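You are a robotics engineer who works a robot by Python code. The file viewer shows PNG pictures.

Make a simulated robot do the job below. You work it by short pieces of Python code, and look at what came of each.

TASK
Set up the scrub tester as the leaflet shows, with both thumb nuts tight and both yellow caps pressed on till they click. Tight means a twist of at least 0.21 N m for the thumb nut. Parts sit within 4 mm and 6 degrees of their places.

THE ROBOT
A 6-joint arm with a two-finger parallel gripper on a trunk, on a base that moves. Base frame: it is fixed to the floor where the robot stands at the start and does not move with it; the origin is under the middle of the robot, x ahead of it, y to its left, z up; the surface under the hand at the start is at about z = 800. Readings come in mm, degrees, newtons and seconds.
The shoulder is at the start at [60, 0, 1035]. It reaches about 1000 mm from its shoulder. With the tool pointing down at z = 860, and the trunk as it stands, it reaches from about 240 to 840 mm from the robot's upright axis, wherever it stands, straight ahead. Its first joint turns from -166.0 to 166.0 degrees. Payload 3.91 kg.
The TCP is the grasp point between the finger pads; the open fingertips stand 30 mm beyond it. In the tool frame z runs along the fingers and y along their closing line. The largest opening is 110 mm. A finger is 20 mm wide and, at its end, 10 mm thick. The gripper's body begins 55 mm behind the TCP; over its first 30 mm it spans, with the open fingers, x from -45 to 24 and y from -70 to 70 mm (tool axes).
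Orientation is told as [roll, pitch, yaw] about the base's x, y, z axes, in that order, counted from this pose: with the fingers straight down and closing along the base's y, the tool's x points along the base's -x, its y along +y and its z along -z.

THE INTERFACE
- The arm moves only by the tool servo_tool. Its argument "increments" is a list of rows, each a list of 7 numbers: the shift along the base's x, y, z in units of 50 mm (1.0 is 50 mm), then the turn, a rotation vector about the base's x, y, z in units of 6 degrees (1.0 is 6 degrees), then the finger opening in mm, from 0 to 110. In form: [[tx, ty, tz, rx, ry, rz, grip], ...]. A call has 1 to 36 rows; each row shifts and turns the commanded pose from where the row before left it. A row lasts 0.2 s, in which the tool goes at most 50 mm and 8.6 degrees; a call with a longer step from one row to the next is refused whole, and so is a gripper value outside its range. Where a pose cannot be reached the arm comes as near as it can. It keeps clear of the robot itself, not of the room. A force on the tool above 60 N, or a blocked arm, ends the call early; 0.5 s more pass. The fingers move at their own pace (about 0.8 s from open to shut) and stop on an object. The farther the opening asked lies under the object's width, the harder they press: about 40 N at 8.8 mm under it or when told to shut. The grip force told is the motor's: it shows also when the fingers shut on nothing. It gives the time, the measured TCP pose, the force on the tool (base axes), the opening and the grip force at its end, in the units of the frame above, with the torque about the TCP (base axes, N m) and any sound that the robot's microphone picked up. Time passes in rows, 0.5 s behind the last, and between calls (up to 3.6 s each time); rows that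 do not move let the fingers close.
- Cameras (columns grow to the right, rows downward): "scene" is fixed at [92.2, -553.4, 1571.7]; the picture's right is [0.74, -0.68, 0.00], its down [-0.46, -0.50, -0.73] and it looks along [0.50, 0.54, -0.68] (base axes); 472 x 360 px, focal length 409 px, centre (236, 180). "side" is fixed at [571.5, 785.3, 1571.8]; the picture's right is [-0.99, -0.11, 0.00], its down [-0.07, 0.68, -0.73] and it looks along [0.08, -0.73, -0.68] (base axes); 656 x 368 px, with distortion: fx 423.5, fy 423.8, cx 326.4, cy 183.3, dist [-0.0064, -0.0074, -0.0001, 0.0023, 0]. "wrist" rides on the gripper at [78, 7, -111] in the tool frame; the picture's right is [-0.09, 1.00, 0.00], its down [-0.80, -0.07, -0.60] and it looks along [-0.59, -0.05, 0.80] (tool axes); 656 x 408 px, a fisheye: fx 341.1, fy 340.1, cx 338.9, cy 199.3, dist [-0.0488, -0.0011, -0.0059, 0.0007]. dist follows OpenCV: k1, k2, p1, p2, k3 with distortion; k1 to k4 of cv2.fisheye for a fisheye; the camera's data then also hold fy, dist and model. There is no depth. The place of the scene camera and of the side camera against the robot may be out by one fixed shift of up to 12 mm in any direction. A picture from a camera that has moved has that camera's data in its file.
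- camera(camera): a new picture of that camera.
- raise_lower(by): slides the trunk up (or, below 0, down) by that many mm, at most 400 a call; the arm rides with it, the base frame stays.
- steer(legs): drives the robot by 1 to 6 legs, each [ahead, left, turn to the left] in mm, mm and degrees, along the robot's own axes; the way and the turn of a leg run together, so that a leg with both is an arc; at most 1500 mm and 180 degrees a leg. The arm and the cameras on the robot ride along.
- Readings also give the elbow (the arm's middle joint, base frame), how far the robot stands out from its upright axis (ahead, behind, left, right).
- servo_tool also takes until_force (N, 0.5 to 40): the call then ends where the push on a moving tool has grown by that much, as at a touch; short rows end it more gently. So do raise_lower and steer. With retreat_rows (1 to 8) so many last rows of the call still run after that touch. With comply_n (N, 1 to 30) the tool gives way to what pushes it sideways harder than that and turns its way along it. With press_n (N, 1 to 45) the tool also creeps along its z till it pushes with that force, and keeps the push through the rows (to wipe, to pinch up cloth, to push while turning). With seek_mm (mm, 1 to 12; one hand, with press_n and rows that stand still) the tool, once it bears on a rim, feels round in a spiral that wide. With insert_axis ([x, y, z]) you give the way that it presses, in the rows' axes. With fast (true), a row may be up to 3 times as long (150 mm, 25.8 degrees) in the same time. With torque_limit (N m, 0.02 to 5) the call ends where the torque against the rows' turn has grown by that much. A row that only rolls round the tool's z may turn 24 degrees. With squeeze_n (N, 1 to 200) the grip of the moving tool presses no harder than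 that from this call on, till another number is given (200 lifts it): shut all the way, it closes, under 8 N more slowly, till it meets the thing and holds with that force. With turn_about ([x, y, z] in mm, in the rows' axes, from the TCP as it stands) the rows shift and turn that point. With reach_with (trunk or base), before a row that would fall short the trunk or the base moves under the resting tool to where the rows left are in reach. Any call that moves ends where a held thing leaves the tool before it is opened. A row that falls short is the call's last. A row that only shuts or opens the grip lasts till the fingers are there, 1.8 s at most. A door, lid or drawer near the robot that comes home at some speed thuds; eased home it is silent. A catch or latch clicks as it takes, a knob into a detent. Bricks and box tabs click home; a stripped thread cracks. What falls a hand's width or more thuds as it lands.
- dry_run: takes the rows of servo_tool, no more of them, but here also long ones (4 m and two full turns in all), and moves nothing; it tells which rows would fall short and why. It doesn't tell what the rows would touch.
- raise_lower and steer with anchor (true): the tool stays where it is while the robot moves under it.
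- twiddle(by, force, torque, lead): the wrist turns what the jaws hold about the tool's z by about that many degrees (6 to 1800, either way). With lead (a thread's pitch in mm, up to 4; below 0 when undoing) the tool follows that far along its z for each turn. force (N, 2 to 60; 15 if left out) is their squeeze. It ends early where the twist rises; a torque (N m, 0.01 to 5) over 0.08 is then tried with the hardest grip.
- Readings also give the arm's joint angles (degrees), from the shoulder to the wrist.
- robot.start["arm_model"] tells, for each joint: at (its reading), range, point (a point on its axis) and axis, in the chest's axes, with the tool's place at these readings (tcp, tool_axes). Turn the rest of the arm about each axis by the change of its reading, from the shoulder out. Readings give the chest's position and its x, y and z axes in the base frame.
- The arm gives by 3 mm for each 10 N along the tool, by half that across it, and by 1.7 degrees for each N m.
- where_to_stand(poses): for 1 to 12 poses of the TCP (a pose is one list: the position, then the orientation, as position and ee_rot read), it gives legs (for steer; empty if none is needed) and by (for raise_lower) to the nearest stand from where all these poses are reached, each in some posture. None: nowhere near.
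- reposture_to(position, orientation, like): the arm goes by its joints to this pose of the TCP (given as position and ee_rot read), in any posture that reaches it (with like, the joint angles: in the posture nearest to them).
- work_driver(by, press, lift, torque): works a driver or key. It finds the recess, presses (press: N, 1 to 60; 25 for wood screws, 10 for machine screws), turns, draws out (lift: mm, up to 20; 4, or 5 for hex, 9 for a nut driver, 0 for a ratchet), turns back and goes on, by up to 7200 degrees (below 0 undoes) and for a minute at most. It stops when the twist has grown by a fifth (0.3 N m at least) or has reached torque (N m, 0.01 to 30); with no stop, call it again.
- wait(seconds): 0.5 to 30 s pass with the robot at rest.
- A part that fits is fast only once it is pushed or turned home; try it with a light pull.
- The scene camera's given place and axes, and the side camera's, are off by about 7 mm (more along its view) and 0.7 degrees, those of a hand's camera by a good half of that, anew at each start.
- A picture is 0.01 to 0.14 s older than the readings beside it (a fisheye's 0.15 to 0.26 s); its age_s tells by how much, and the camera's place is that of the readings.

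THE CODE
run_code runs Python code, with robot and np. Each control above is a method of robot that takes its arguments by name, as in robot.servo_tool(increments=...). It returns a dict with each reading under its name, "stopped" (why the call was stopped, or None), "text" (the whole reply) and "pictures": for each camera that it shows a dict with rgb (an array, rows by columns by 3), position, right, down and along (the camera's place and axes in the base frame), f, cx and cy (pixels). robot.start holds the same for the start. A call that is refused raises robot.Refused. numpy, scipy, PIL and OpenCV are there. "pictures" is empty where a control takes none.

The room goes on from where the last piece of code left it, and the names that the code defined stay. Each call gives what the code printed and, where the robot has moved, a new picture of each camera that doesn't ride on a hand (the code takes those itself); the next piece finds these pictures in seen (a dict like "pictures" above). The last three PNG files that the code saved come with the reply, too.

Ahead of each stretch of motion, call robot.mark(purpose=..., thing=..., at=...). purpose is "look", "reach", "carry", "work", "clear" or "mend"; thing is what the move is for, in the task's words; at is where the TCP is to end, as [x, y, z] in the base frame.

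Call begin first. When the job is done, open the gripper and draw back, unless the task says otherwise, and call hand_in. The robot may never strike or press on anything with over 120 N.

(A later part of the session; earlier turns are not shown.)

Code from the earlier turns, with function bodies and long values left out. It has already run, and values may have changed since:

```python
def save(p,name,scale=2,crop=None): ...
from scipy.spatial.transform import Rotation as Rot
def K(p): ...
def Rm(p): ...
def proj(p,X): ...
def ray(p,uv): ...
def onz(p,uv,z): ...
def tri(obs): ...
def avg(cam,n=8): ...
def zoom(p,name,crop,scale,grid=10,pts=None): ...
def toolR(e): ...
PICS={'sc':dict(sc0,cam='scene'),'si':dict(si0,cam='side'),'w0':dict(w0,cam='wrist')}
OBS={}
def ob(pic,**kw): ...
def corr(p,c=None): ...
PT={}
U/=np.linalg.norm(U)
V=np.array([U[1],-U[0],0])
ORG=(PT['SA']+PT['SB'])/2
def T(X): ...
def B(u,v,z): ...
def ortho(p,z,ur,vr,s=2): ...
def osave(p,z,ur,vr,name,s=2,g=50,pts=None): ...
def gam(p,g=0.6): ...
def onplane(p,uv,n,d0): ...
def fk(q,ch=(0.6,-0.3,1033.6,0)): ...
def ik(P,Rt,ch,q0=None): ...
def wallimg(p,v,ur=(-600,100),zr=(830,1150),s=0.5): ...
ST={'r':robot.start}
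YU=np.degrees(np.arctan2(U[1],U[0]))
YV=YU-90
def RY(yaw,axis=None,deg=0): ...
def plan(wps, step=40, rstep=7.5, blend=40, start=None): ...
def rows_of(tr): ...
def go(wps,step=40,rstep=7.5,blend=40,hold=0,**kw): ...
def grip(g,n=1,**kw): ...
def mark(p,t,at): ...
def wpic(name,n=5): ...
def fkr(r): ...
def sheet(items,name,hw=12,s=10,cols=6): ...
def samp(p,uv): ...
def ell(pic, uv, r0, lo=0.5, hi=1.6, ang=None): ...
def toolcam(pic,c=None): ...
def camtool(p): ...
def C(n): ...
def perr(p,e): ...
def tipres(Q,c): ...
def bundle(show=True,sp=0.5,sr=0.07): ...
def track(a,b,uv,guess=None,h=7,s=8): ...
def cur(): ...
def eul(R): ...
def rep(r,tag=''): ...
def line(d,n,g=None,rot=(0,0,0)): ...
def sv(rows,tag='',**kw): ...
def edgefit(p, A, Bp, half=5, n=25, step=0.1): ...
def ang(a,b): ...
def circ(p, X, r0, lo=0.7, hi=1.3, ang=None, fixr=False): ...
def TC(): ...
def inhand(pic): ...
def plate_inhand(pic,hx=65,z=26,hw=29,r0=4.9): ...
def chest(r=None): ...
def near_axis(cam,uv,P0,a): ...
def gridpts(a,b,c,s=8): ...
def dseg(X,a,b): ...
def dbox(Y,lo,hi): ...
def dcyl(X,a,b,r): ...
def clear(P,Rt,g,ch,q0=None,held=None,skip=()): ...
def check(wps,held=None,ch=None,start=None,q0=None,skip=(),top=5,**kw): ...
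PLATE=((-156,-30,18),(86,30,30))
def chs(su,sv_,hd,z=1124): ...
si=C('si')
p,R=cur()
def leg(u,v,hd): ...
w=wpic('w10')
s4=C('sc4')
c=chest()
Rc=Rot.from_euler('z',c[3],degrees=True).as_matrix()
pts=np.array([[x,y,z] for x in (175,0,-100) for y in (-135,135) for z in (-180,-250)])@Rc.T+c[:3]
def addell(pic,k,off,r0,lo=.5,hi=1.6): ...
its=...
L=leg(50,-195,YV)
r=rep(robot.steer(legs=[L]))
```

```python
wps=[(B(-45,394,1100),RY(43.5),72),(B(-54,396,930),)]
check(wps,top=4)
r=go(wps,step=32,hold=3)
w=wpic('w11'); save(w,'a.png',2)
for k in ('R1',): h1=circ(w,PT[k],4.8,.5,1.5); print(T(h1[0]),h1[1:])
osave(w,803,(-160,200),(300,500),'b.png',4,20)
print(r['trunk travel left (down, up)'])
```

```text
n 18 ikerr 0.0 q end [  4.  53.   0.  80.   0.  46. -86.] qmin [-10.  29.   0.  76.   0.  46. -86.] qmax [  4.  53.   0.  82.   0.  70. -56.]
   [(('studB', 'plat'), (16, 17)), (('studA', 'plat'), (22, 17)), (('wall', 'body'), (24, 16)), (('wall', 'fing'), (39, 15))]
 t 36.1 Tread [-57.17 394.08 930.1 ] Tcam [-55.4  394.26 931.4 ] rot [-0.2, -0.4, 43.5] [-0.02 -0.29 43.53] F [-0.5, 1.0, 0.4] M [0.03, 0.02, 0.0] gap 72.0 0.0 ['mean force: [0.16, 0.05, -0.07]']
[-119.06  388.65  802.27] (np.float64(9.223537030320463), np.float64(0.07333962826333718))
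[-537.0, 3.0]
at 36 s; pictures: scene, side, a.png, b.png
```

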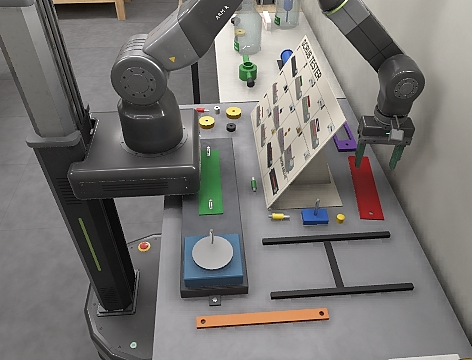

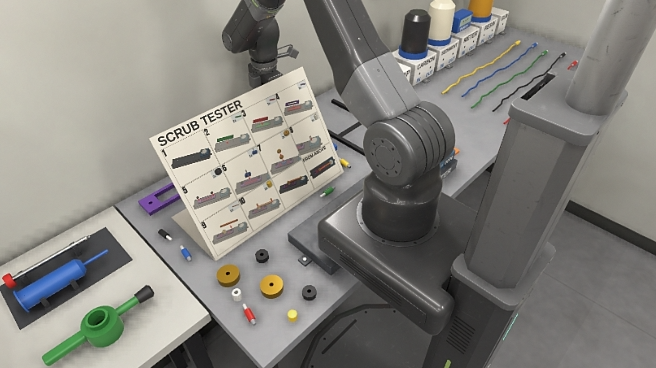

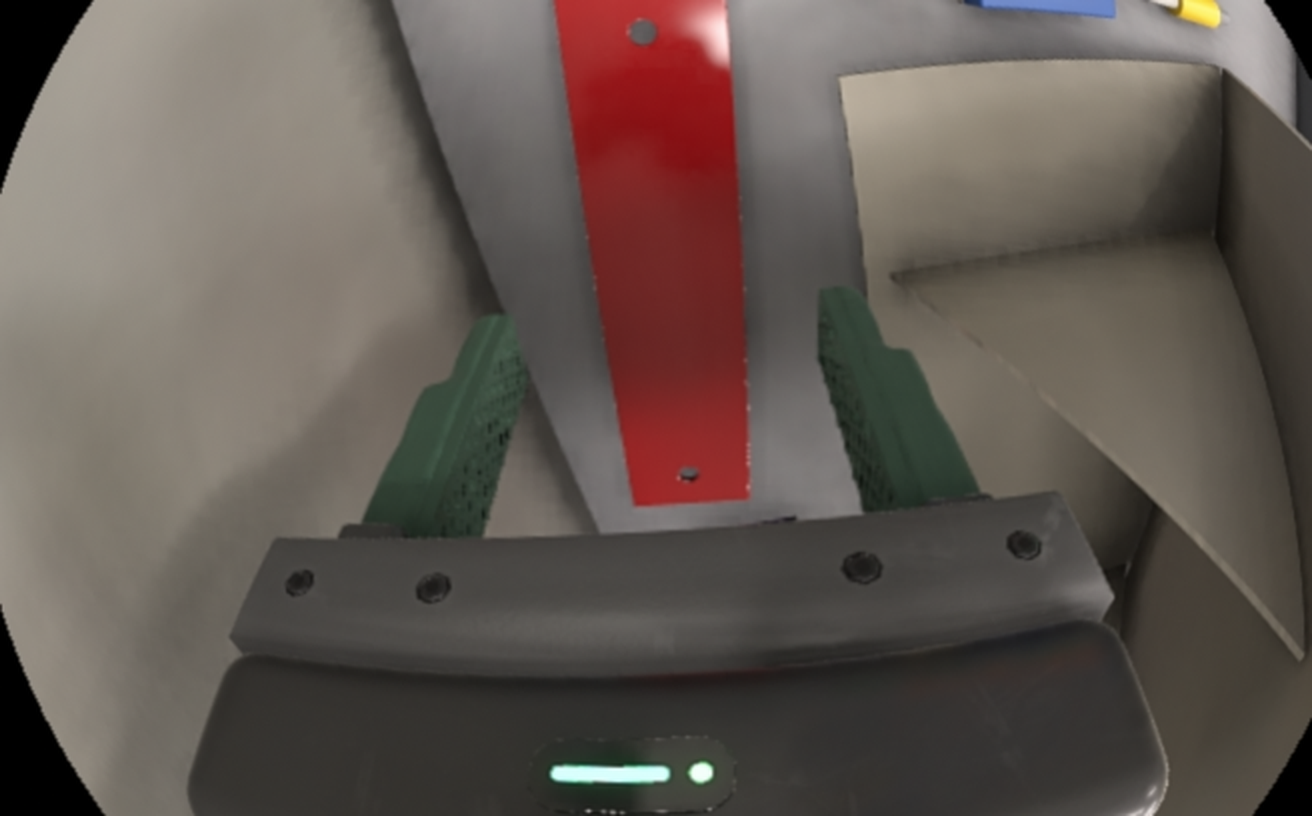

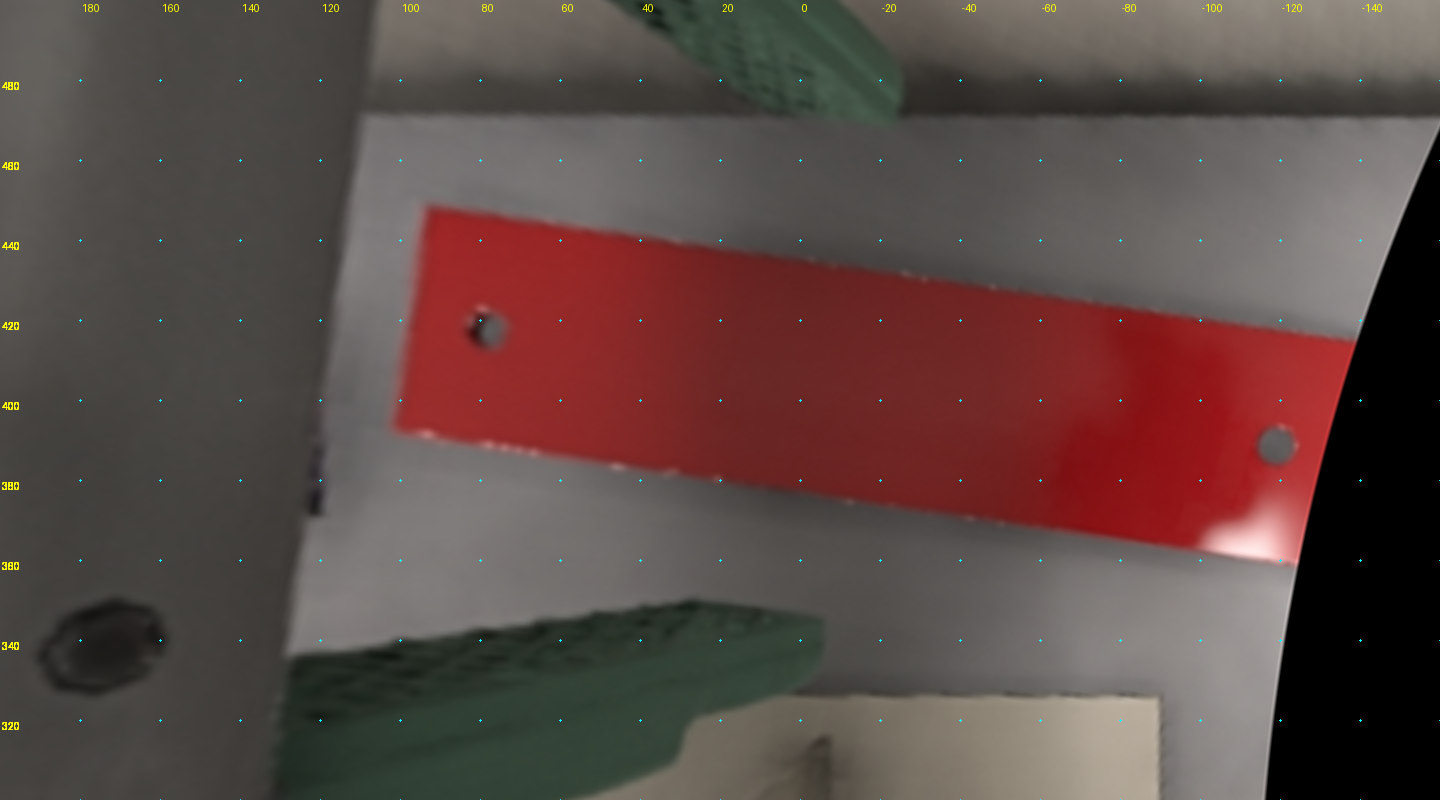

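```python
yr=43.2; dr=np.array([np.cos(np.radians(yr)),np.sin(np.radians(yr)),0]); gp=h1[0]+66*dr; gp[2]=838
r=go([(gp,RY(42.9),72)],step=22,hold=2)
w=wpic('w12'); save(w,'a.png',2)
h1=circ(w,h1[0],4.8,.5,1.5); print(T(h1[0]),h1[1:]); p,R=cur()
plate_inhand('w12',66,p[2]-802.5)
```

```text
t 37.9 Tread [-53.02 398.19 836.8 ] Tcam [-54.67 397.07 839.09] rot [0.0, 0.2, 42.9] [ 0.05  0.23 43.07] F [0.5, 0.4, 0.2] M [-0.01, -0.01, -0.02] gap 72.0 0.0 ['mean force: [0.46, -0.04, -0.28]']
[-120.33  387.26  802.27] (np.float64(9.961576488103415), np.float64(0.18175074619878195))
hole (array([66.32, -0.04, 36.59]), np.float64(9.925173991668945), np.float64(0.1634142178771345))
 x 78.0 mid -0.47 w 57.73
 x 15.0 mid -0.06 w 58.09
 x -30.0 mid 0.22 w 58.48
 x -58.0 mid -0.44 w 56.97
at 38 s; pictures: scene, side, a.png
```

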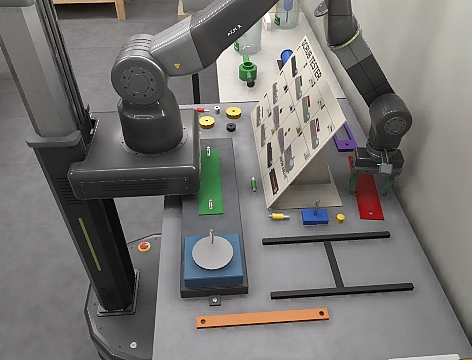

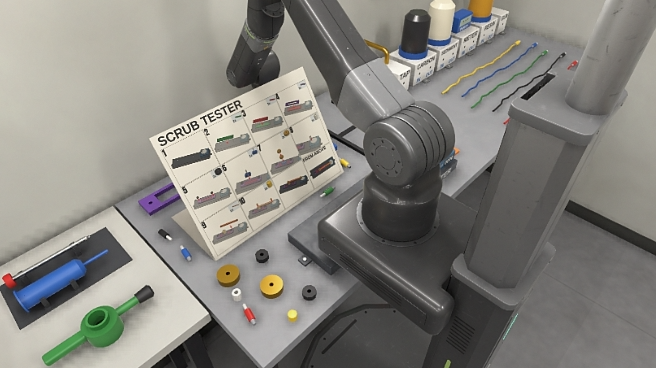

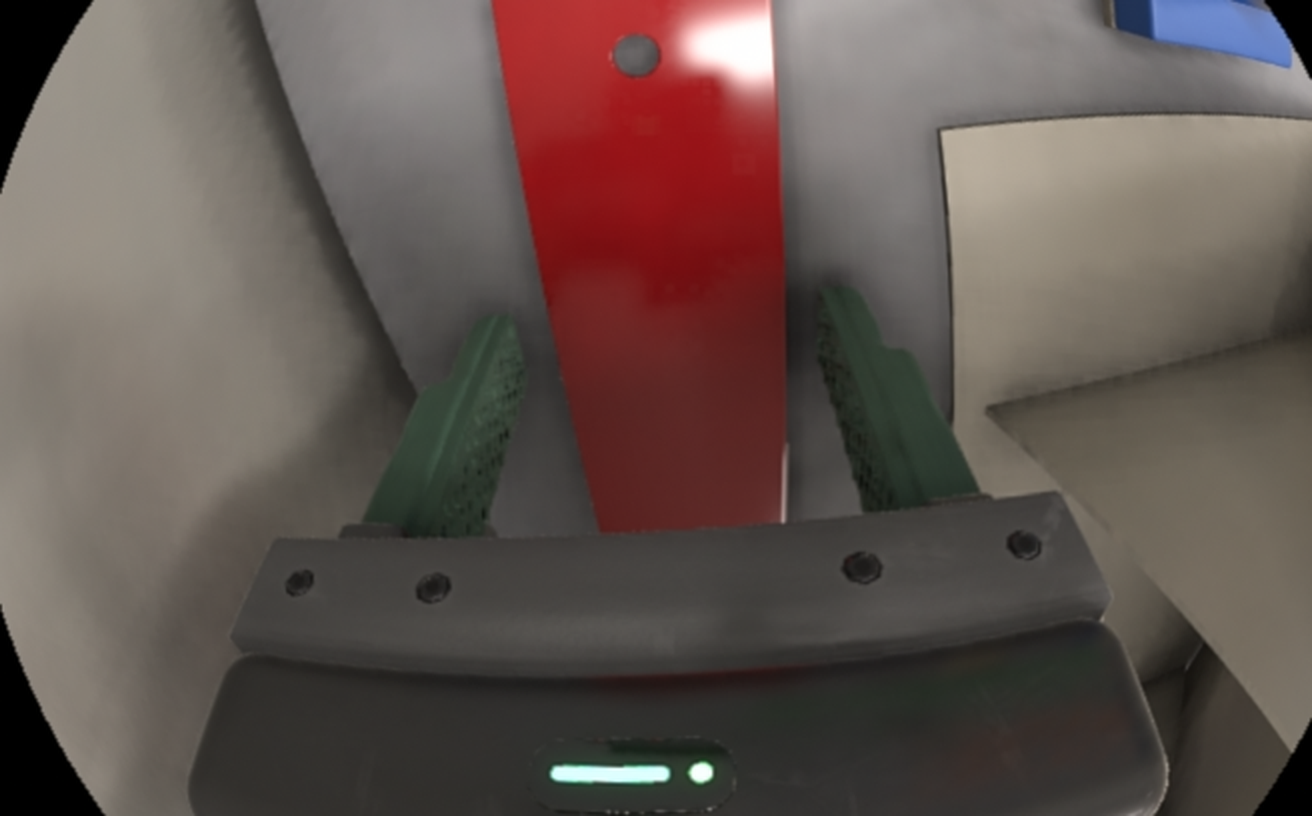

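```python
r=sv(line([0,0,-4],2)+line([0,0,-9],7),until_force=3)
r=sv(line([0,0,0],3)+line([0,0,0],1,46)+line([0,0,0],3,46),press_n=2.5)
if r['finger_gap']>52:
    mark('carry','red plate',B(-35,-6,862))
    p,R=cur(); r=go([(p+[0,0,45],)],step=15,hold=2)
w=wpic('w13'); plate_inhand('w13',66,27.5); save(w,'a.png',2)
```

```text
t 39.6 Tread [-53.25 397.74 830.6 ] Tcam [-53.26 399.15 831.06] rot [0.0, 0.2, 42.9] [ 0.01  0.17 42.99] F [0.1, -0.8, -1.0] M [0.0, 0.0, 0.02] gap 72.0 0.1 ["stopped in row 6: the force on the tool changed by as much as was asked; the commanded pose now lies on the row's line, as far along as the tool got"]
 t 41.5 Tread [-53.46 398.28 830.5 ] Tcam [-53.22 397.86 831.4 ] rot [0.1, 0.1, 43.1] [ 0.1   0.14 43.13] F [0.9, -0.8, 3.4] M [-0.06, 0.16, -0.04] gap 57.3 39.9 ['mean force: [-0.11, 0.0, 2.21]']
 t 43.0 Tread [-53.62 399.05 873.4 ] Tcam [-54.22 400.16 875.55] rot [0.1, 0.2, 43.0] [ 0.04  0.33 43.06] F [-0.7, 0.7, -1.6] M [-0.03, 0.03, 0.01] gap 57.3 39.5 ['mean force: [0.0, -0.07, -1.12]']
hole (array([66.  , -0.09, 27.5 ]), np.float64(9.356086017796612), np.float64(0.08394631581278578))
 x 78.0 mid -0.7 w 56.67
 x 15.0 mid -0.09 w 57.03
 x -30.0 mid -0.19 w 56.46
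 x -58.0 mid 0.13 w 56.57
at 43 s; pictures: scene, side, a.png
```

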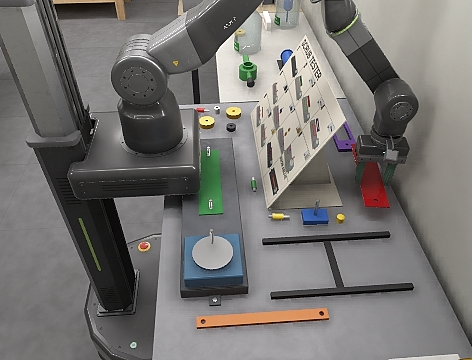

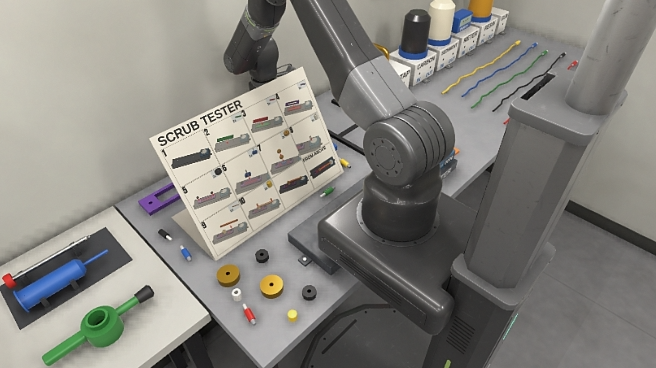

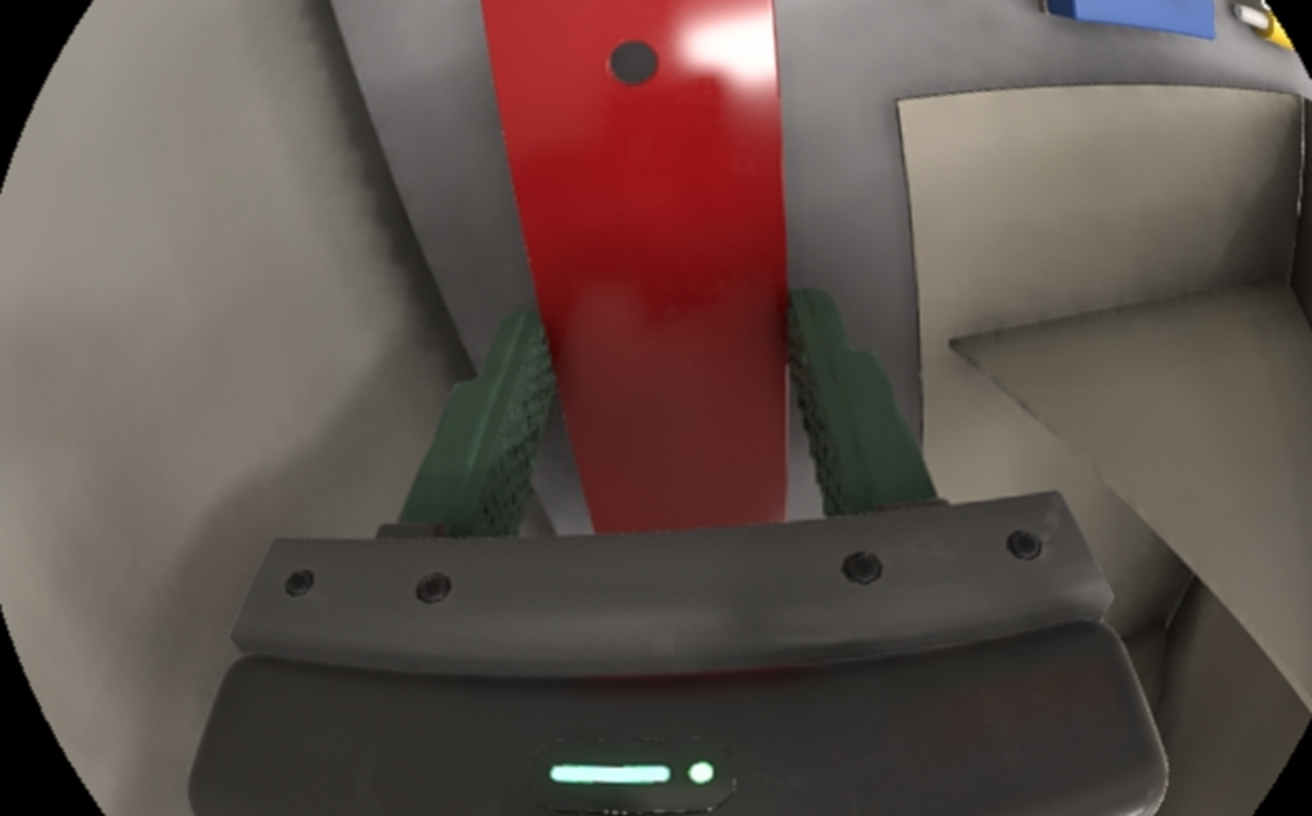

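```python
wps=[(B(-50,397,1110),RY(50)),(B(-45,375,1140),RY(51.3))]
check(wps,PLATE,top=4)
r=go(wps,step=32)
assert r['finger_gap']>52 and not r['stopped']
r=rep(robot.steer(legs=[[-195,0,0]])); print(T(r['chest position']),chest()[3])
assert r['finger_gap']>52 and not r['stopped']
Rt=RY(51.3); hole=np.array([66,-.3,27.5]); tg=PT['SA']-Rt@hole; tg[2]=896
wps=[(B(-38,70,1080),Rt),(tg+[0,0,50],Rt),(tg,)]
check(wps,PLATE,top=6)
r=go(wps,step=36,hold=3)
w=wpic('w14'); h=plate_inhand('w14',66,27.5); p,R=cur()
c=circ(w,PT['SA'],3.2); print('stud',T(c[0]),c[1:],'hole',T(p+R@hole))
for a,b in [(B(-110,-76.5,828),B(0,-76.5,828)),(B(-110,62,828),B(0,62,828))]:
    e=edgefit(w,a,b,4,40); print(T(e[0]),T(e[1]),e[2],ang(*e[:2]))
save(w,'a.png',2); zoom(w,'b.png',(285,5,350,60),12,0,[PT['SA']])
PICS['si7']=dict(avg('side'),cam='side'); zoom(C('si7'),'c.png',(310,160,410,250),10,0,[PT['SB'],PT['SB']+[0,0,10]])
```

```text
n 17 ikerr 0.0 q end [  3.  33.   0.  75.   0.  71. -93.] qmin [  3.  33.   0.  74.  -0.  42. -93.] qmax [  4.  59.   0.  80.   0.  71. -85.]
   [(('studB', 'plat'), (17, 16)), (('wall', 'body'), (20, 1)), (('studA', 'plat'), (21, 0)), (('wall', 'held'), (33, 0))]
 t 45.6 Tread [ -43.1  374.  1137.4] Tcam [ -41.99  373.75 1138.95] rot [0.0, -0.1, 51.2] [-0.22  0.13 51.12] F [0.2, -0.7, -1.7] M [-0.02, 0.01, -0.03] gap 57.3 40.1 []
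 t 47.2 Tread [ -45.99  177.34 1135.3 ] Tcam [ -44.23  176.67 1138.07] rot [0.0, 0.0, 51.1] [-0.1   0.11 51.11] F [0.4, -0.2, -1.1] M [-0.02, 0.02, -0.04] gap 57.3 40.4 []
[  51.04 -396.98 1121.5 ] -38.52021986203484
n 19 ikerr 0.0 q end [  4.  46.   0. 116.   0.  18. -93.] qmin [  3.  27.   0.  76.  -0.  18. -93.] qmax [  4.  46.   0. 116.   0.  71. -93.]
   [(('studA', 'held'), (9, 18)), (('studB', 'held'), (9, 18)), (('studA', 'fing'), (53, 18)), (('motor', 'held'), (83, 18)), (('leaf', 'fing'), (84, 0)), (('leaf', 'held'), (89, 0))]
 t 50.1 Tread [-35.16  -8.61 893.4 ] Tcam [-35.75  -8.83 895.45] rot [-0.1, 0.0, 51.1] [-0.14  0.12 50.95] F [0.1, -0.5, -1.9] M [-0.07, 0.03, 0.02] gap 57.3 39.9 ['mean force: [0.24, -0.16, -1.27]']
hole (array([66.12,  0.21, 27.5 ]), np.float64(8.769672220905418), np.float64(0.11330146999240931))
 x 78.0 mid -0.69 w 56.91
 x 15.0 mid -0.01 w 57.19
 x -30.0 mid 0.2 w 57.15
 x -58.0 mid 0.31 w 57.29
stud [-101.57   -7.73  858.32] (np.float64(6.365425581574784), np.float64(0.05830143424674361)) hole [-101.8    -9.21  868.09]
[-110.    -76.97  828.  ] [  0.   -76.58 828.  ] 0.12636502507476235 51.39316376143139
[-110.     61.29  828.  ] [ -0.    61.78 828.  ] 0.07712475951023011 51.34277607914838
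at 50 s; pictures: scene, side, a.png, b.png, c.png
```

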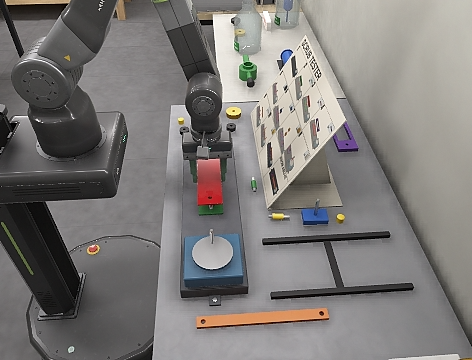

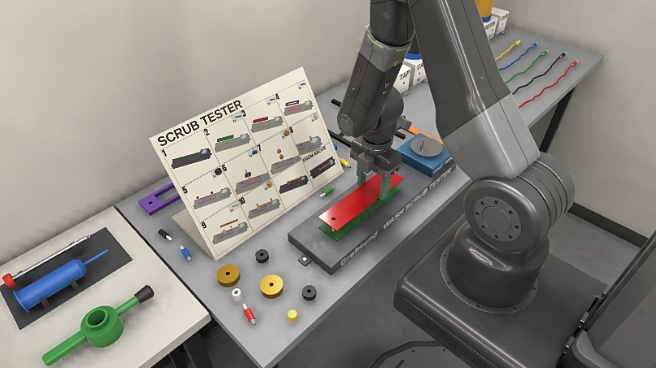

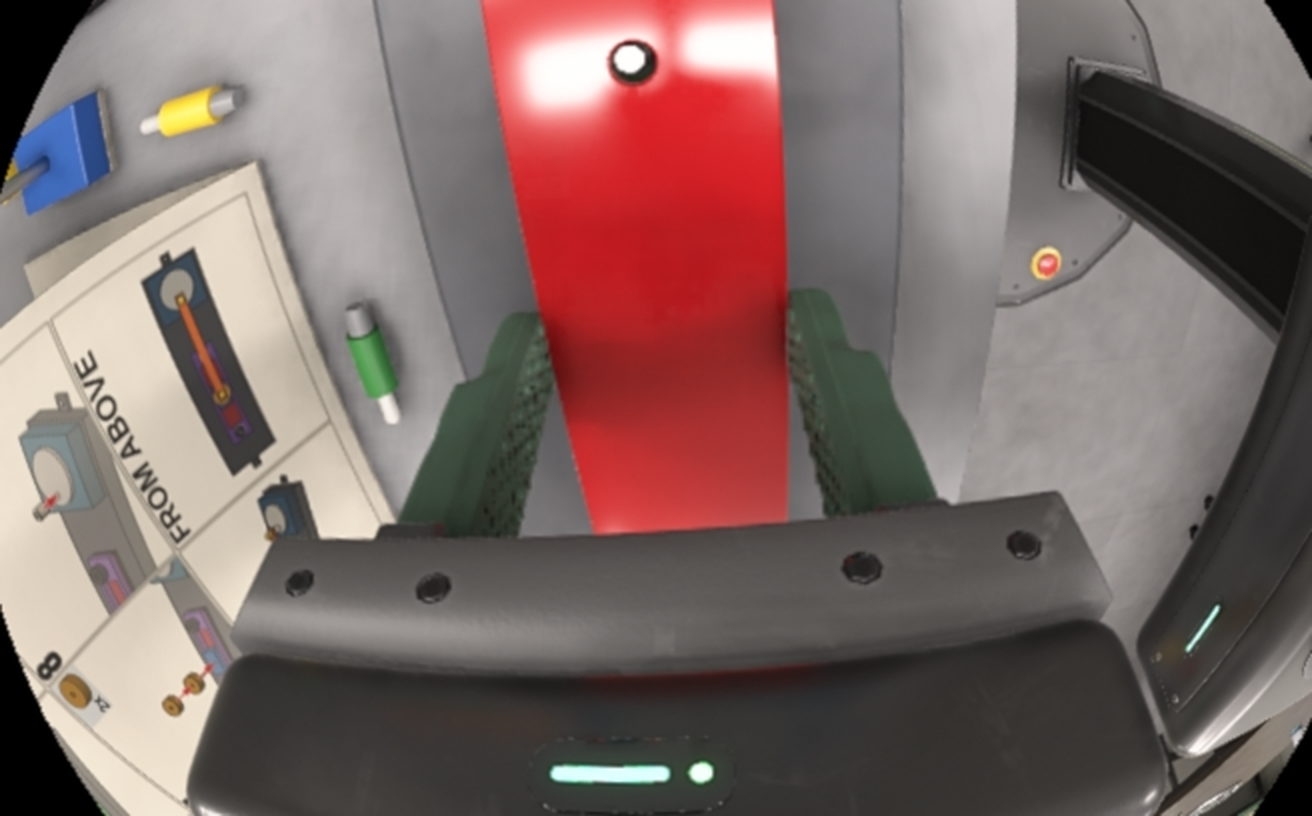

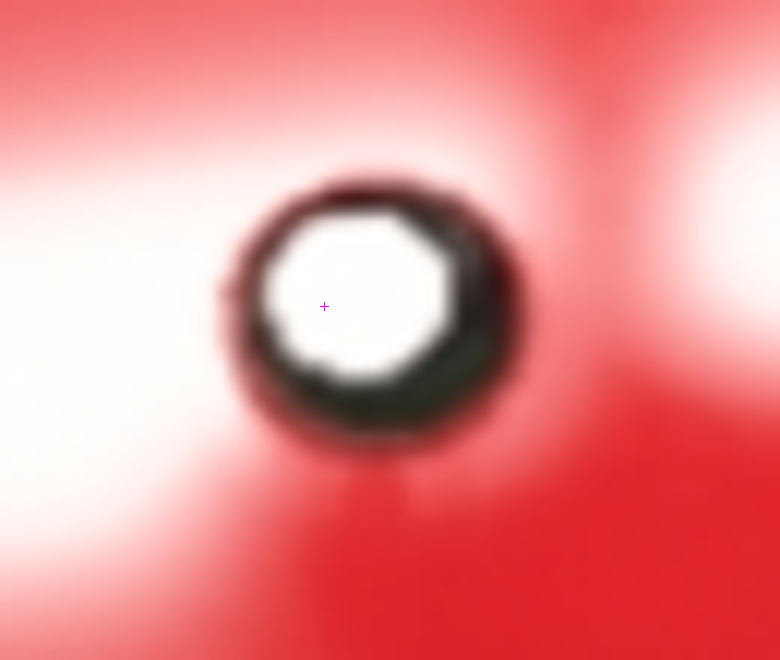

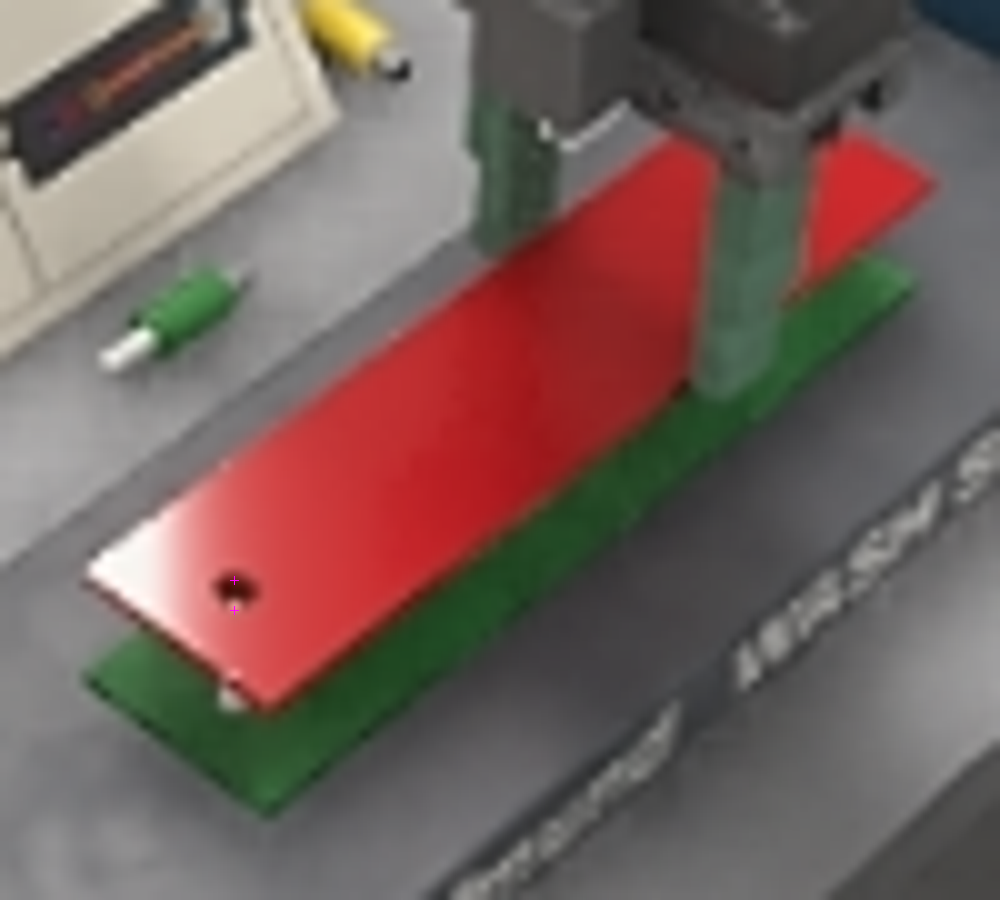

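```python
rows=line(0.2*U+1.1*V+[0,0,-1.5],1,rot=(0,0,0.15))+line([0,0,-16],8)+line([0,0,-12],3)+line([0,0,-9],5)
r=sv(rows,until_force=3.5)
r=rep(robot.wait(seconds=0.5))
w=wpic('w15'); plate_inhand('w15',66,27.5); save(w,'a.png',2); zoom(w,'b.png',(285,5,350,60),12,0,[PT['SA']])
PICS['si7']=dict(avg('side'),cam='side'); zoom(C('si7'),'c.png',(310,160,410,250),10,0,[PT['SB']])
```

```text
t 53.6 Tread [-35.55  -7.02 864.6 ] Tcam [-33.43  -7.62 865.64] rot [-0.1, 0.1, 51.5] [ 0.06  0.04 51.37] F [0.2, -0.9, -0.9] M [-0.05, 0.02, 0.01] gap 57.2 39.6 ["stopped in row 15: the force on the tool changed by as much as was asked; the commanded pose now lies on the row's line, as far along as the tool got"]
 t 54.1 Tread [-35.55  -7.02 864.6 ] Tcam [-33.46  -7.69 865.66] rot [0.0, 0.0, 51.3] [ 0.06  0.02 51.36] F [1.1, -1.3, -0.9] M [-0.07, -0.01, -0.06] gap 57.2 40.0 ['mean force: [0.55, -0.52, -1.36]']
hole (array([65.06, -0.68, 27.5 ]), np.float64(11.422462189146163), np.float64(0.13183467607256283))
 x 78.0 mid -0.67 w 56.64
 x 15.0 mid -0.04 w 57.47
 x -30.0 mid 0.16 w 57.3
 x -58.0 mid 0.31 w 57.51
at 54 s; pictures: scene, side, a.png, b.png, c.png
```

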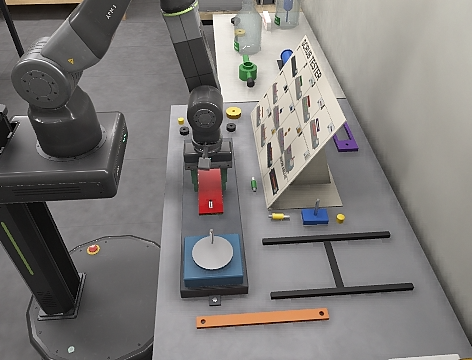

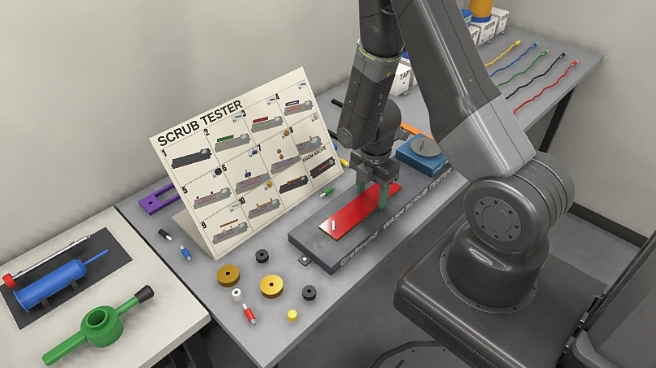

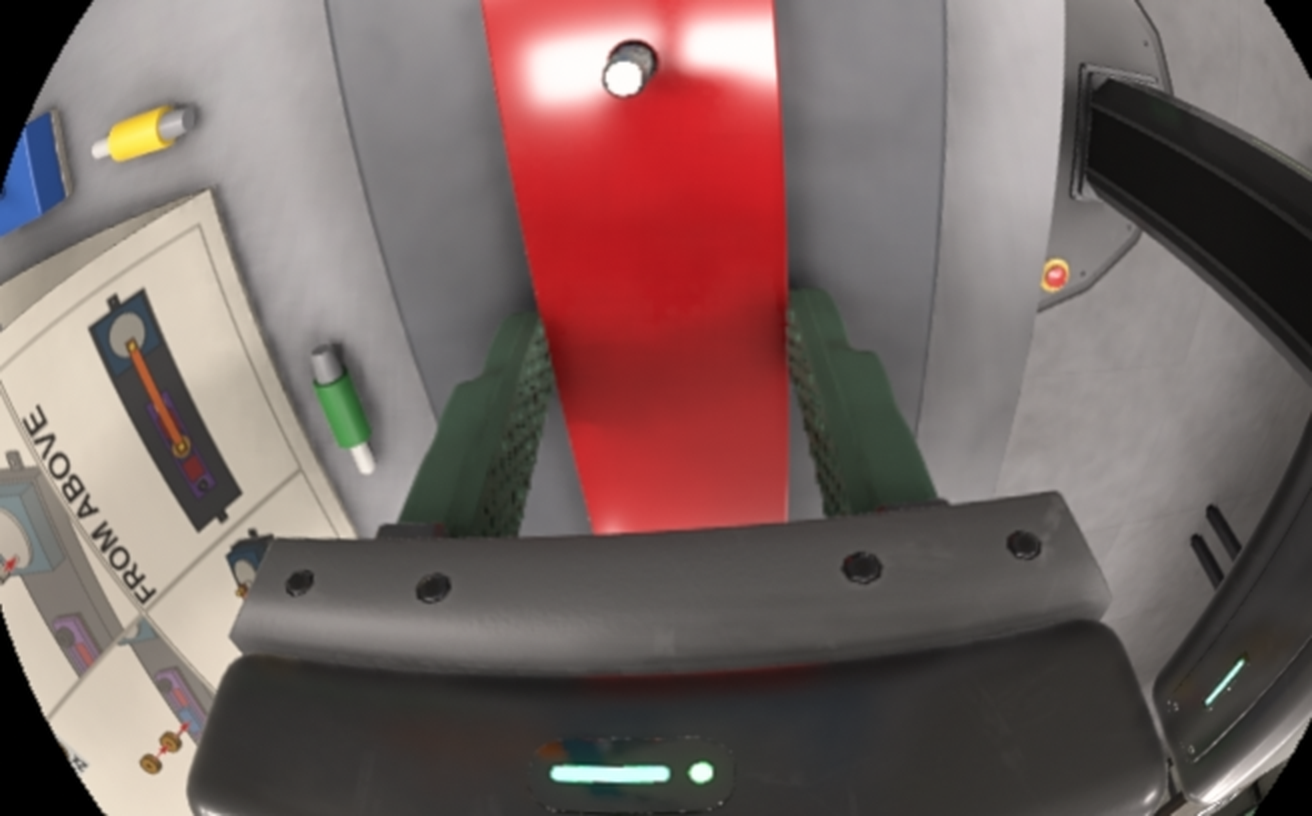

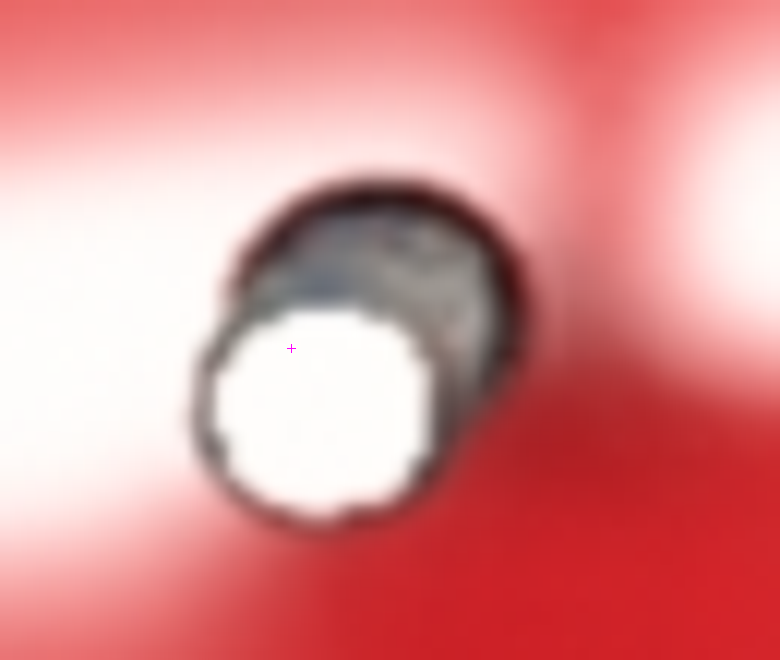

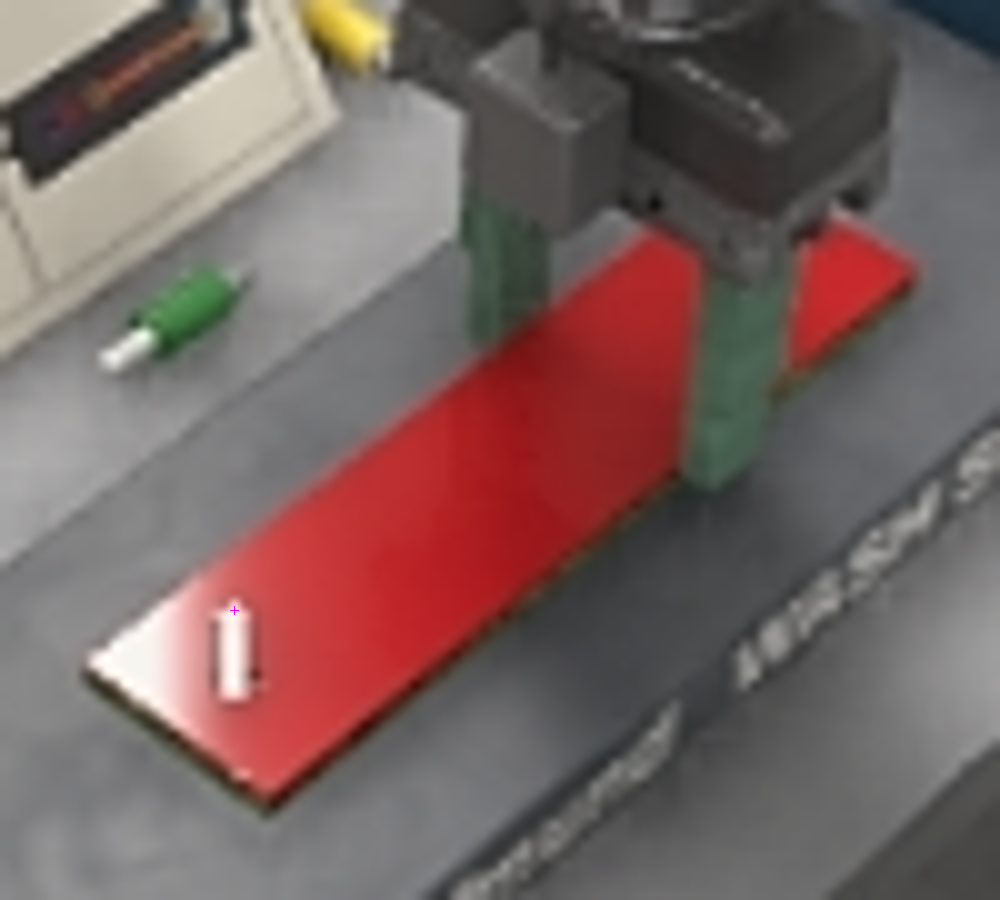

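```python
mark('clear','red plate',B(-35,-7,915))
r=grip(72)
mark('reach','purple frame',B(207,398,833))
p,R=cur(); wps=[(p+[0,0,55],),(B(90,60,1090),RY(YU)),(B(195,180,1140),)]
check(wps,top=4)
r=go(wps)
L=leg(55,-194,YV); print(L)
r=rep(robot.steer(legs=[L])); print(T(r['chest position']),chest()[3])
assert not r['stopped']
wps=[(B(205,398,1090),RY(YU),72),(B(207,398,930),)]
check(wps+[(B(207,398,833),)],top=6)
r=go(wps,step=32,hold=3)
w=wpic('w16'); save(w,'a.png',2)
osave(w,811,(100,420),(300,500),'b.png',4,20)
```

```text
grip t 54.9 Tread [-35.62  -7.1  865.  ] Tcam [-33.52  -7.76 866.07] rot [0.0, 0.0, 51.3] [ 0.13  0.01 51.35] F [0.9, -0.4, 0.3] M [0.01, 0.0, 0.0] gap 72.0 0.0 ['mean force: [0.15, -0.1, -0.31]']
n 25 ikerr 0.0 q end [-23.  35.   0.  72.   0.  72. -68.] qmin [-23.  24.   0.  72.  -0.  14. -93.] qmax [  3.  51.   0. 116.   0.  72. -68.]
   [(('studA', 'fing'), (54, 0)), (('leaf', 'fing'), (72, 24)), (('studA', 'body'), (76, 0)), (('prop', 'fing'), (85, 24))]
 t 58.4 Tread [ 192.52  182.5  1138.2 ] Tcam [ 194.35  181.07 1139.82] rot [0.0, 0.1, 51.3] [ 0.09 -0.02 51.32] F [-0.2, -0.1, -0.4] M [-0.02, -0.02, -0.02] gap 72.0 0.1 []
[203.61079501734852, 2.8826860511832684, 0.11704838678578255]
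 t 60.4 Tread [ 194.66  387.4  1137.7 ] Tcam [ 195.24  388.47 1138.94] rot [0.1, 0.1, 51.2] [ 0.1   0.04 51.16] F [-1.1, -0.5, -0.4] M [0.01, -0.01, 0.01] gap 72.0 0.0 []
[  53.58 -193.67 1122.2 ] -38.658913468908885
n 18 ikerr 0.0 q end [-23.  65.   0.  77.   0.  38. -67.] qmin [-23.  36.   0.  72.   0.  38. -68.] qmax [-22.  65.   0.  78.   0.  72. -67.]
   [(('studB', 'plat'), (13, 17)), (('leaf', 'fore'), (16, 17)), (('studA', 'plat'), (21, 17)), (('wall', 'body'), (25, 17)), (('prop', 'fing'), (33, 17)), (('prop', 'body'), (36, 17))]
 t 62.8 Tread [206.11 397.98 927.9 ] Tcam [205.46 397.33 928.85] rot [0.2, 0.1, 51.6] [ 0.13  0.1  51.75] F [0.1, -0.1, -0.1] M [-0.02, 0.02, -0.01] gap 72.0 0.0 ['mean force: [-0.01, -0.21, -0.01]']
at 63 s; pictures: scene, side, a.png, b.png
```

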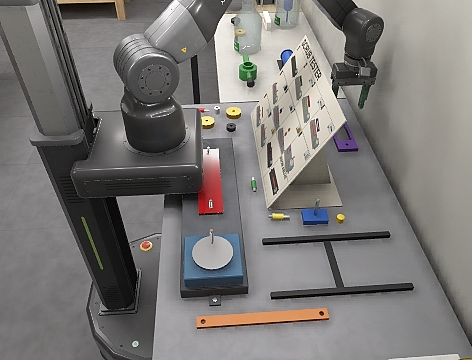

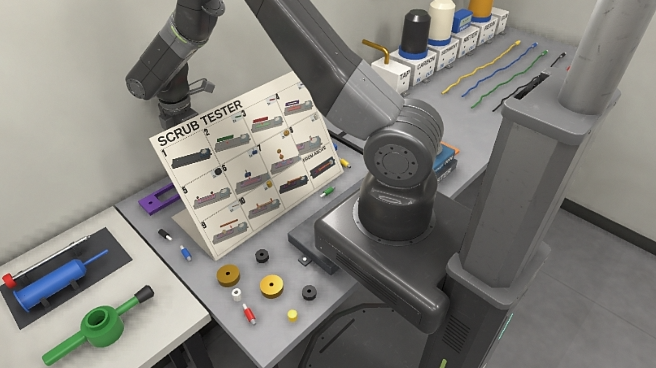

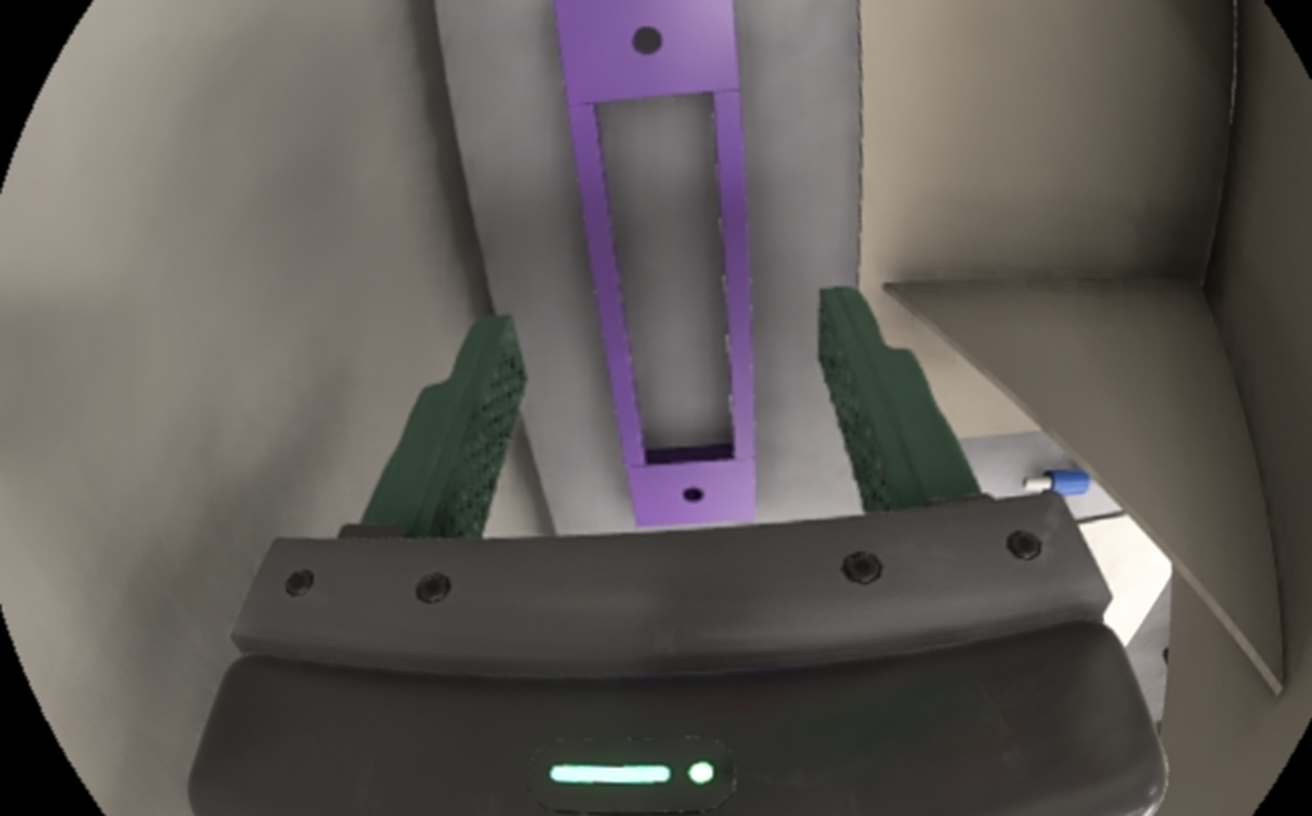

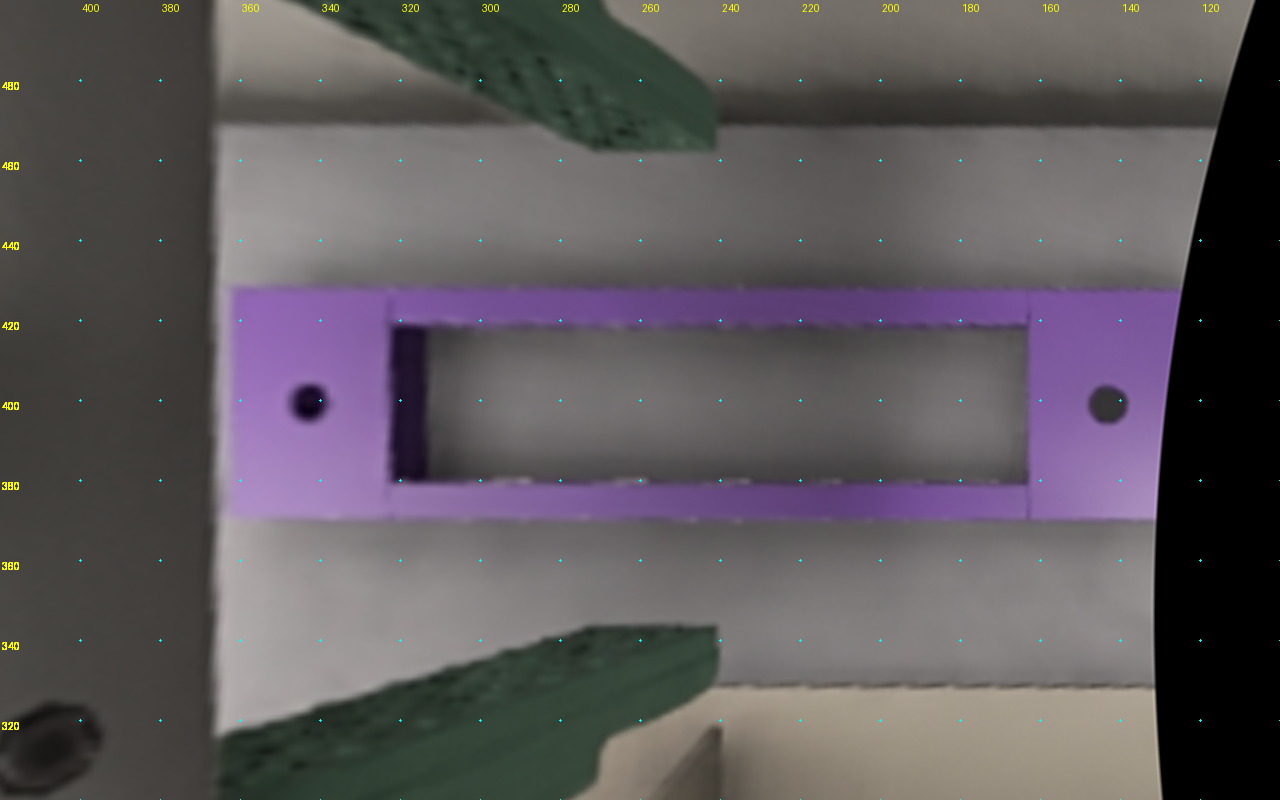

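```python
h1=circ(w,B(143,399,811),4.8); print(T(h1[0]),h1[1:])
gp=h1[0]+68*U; gp[2]=846
r=go([(gp,RY(51.1),72)],step=20,hold=2)
w=wpic('w17'); save(w,'a.png',2); p,R=cur(); plate_inhand('w17',68,p[2]-811)
PICS['sc5']=dict(avg('scene'),cam='scene'); zoom(gam(C('sc5')),'b.png',(250,0,420,180),6,0)
PICS['si5']=dict(avg('side'),cam='side'); zoom(gam(C('si5')),'c.png',(100,10,300,220),5,0)
```

```text
[143.09 398.91 811.  ] (np.float64(9.696256739054208), np.float64(0.07262576008103583))
 t 64.5 Tread [213.76 398.29 847.  ] Tcam [212.39 399.56 847.93] rot [-0.1, -0.2, 51.2] [-0.09 -0.16 51.25] F [0.1, 0.4, -1.2] M [0.01, 0.0, 0.04] gap 72.0 0.1 ['mean force: [-0.25, 0.04, -0.58]']
hole (array([68.88, -0.25, 36.93]), np.float64(9.867233370007357), np.float64(0.026931086178429986))
 x 80.0 mid -0.28 w 56.89
 x 15.0 mid 0.29 w 57.86
 x -30.0 mid 0.27 w 57.98
 x -58.0 mid 0.54 w 57.84
at 65 s; pictures: scene, side, a.png, b.png, c.png
```

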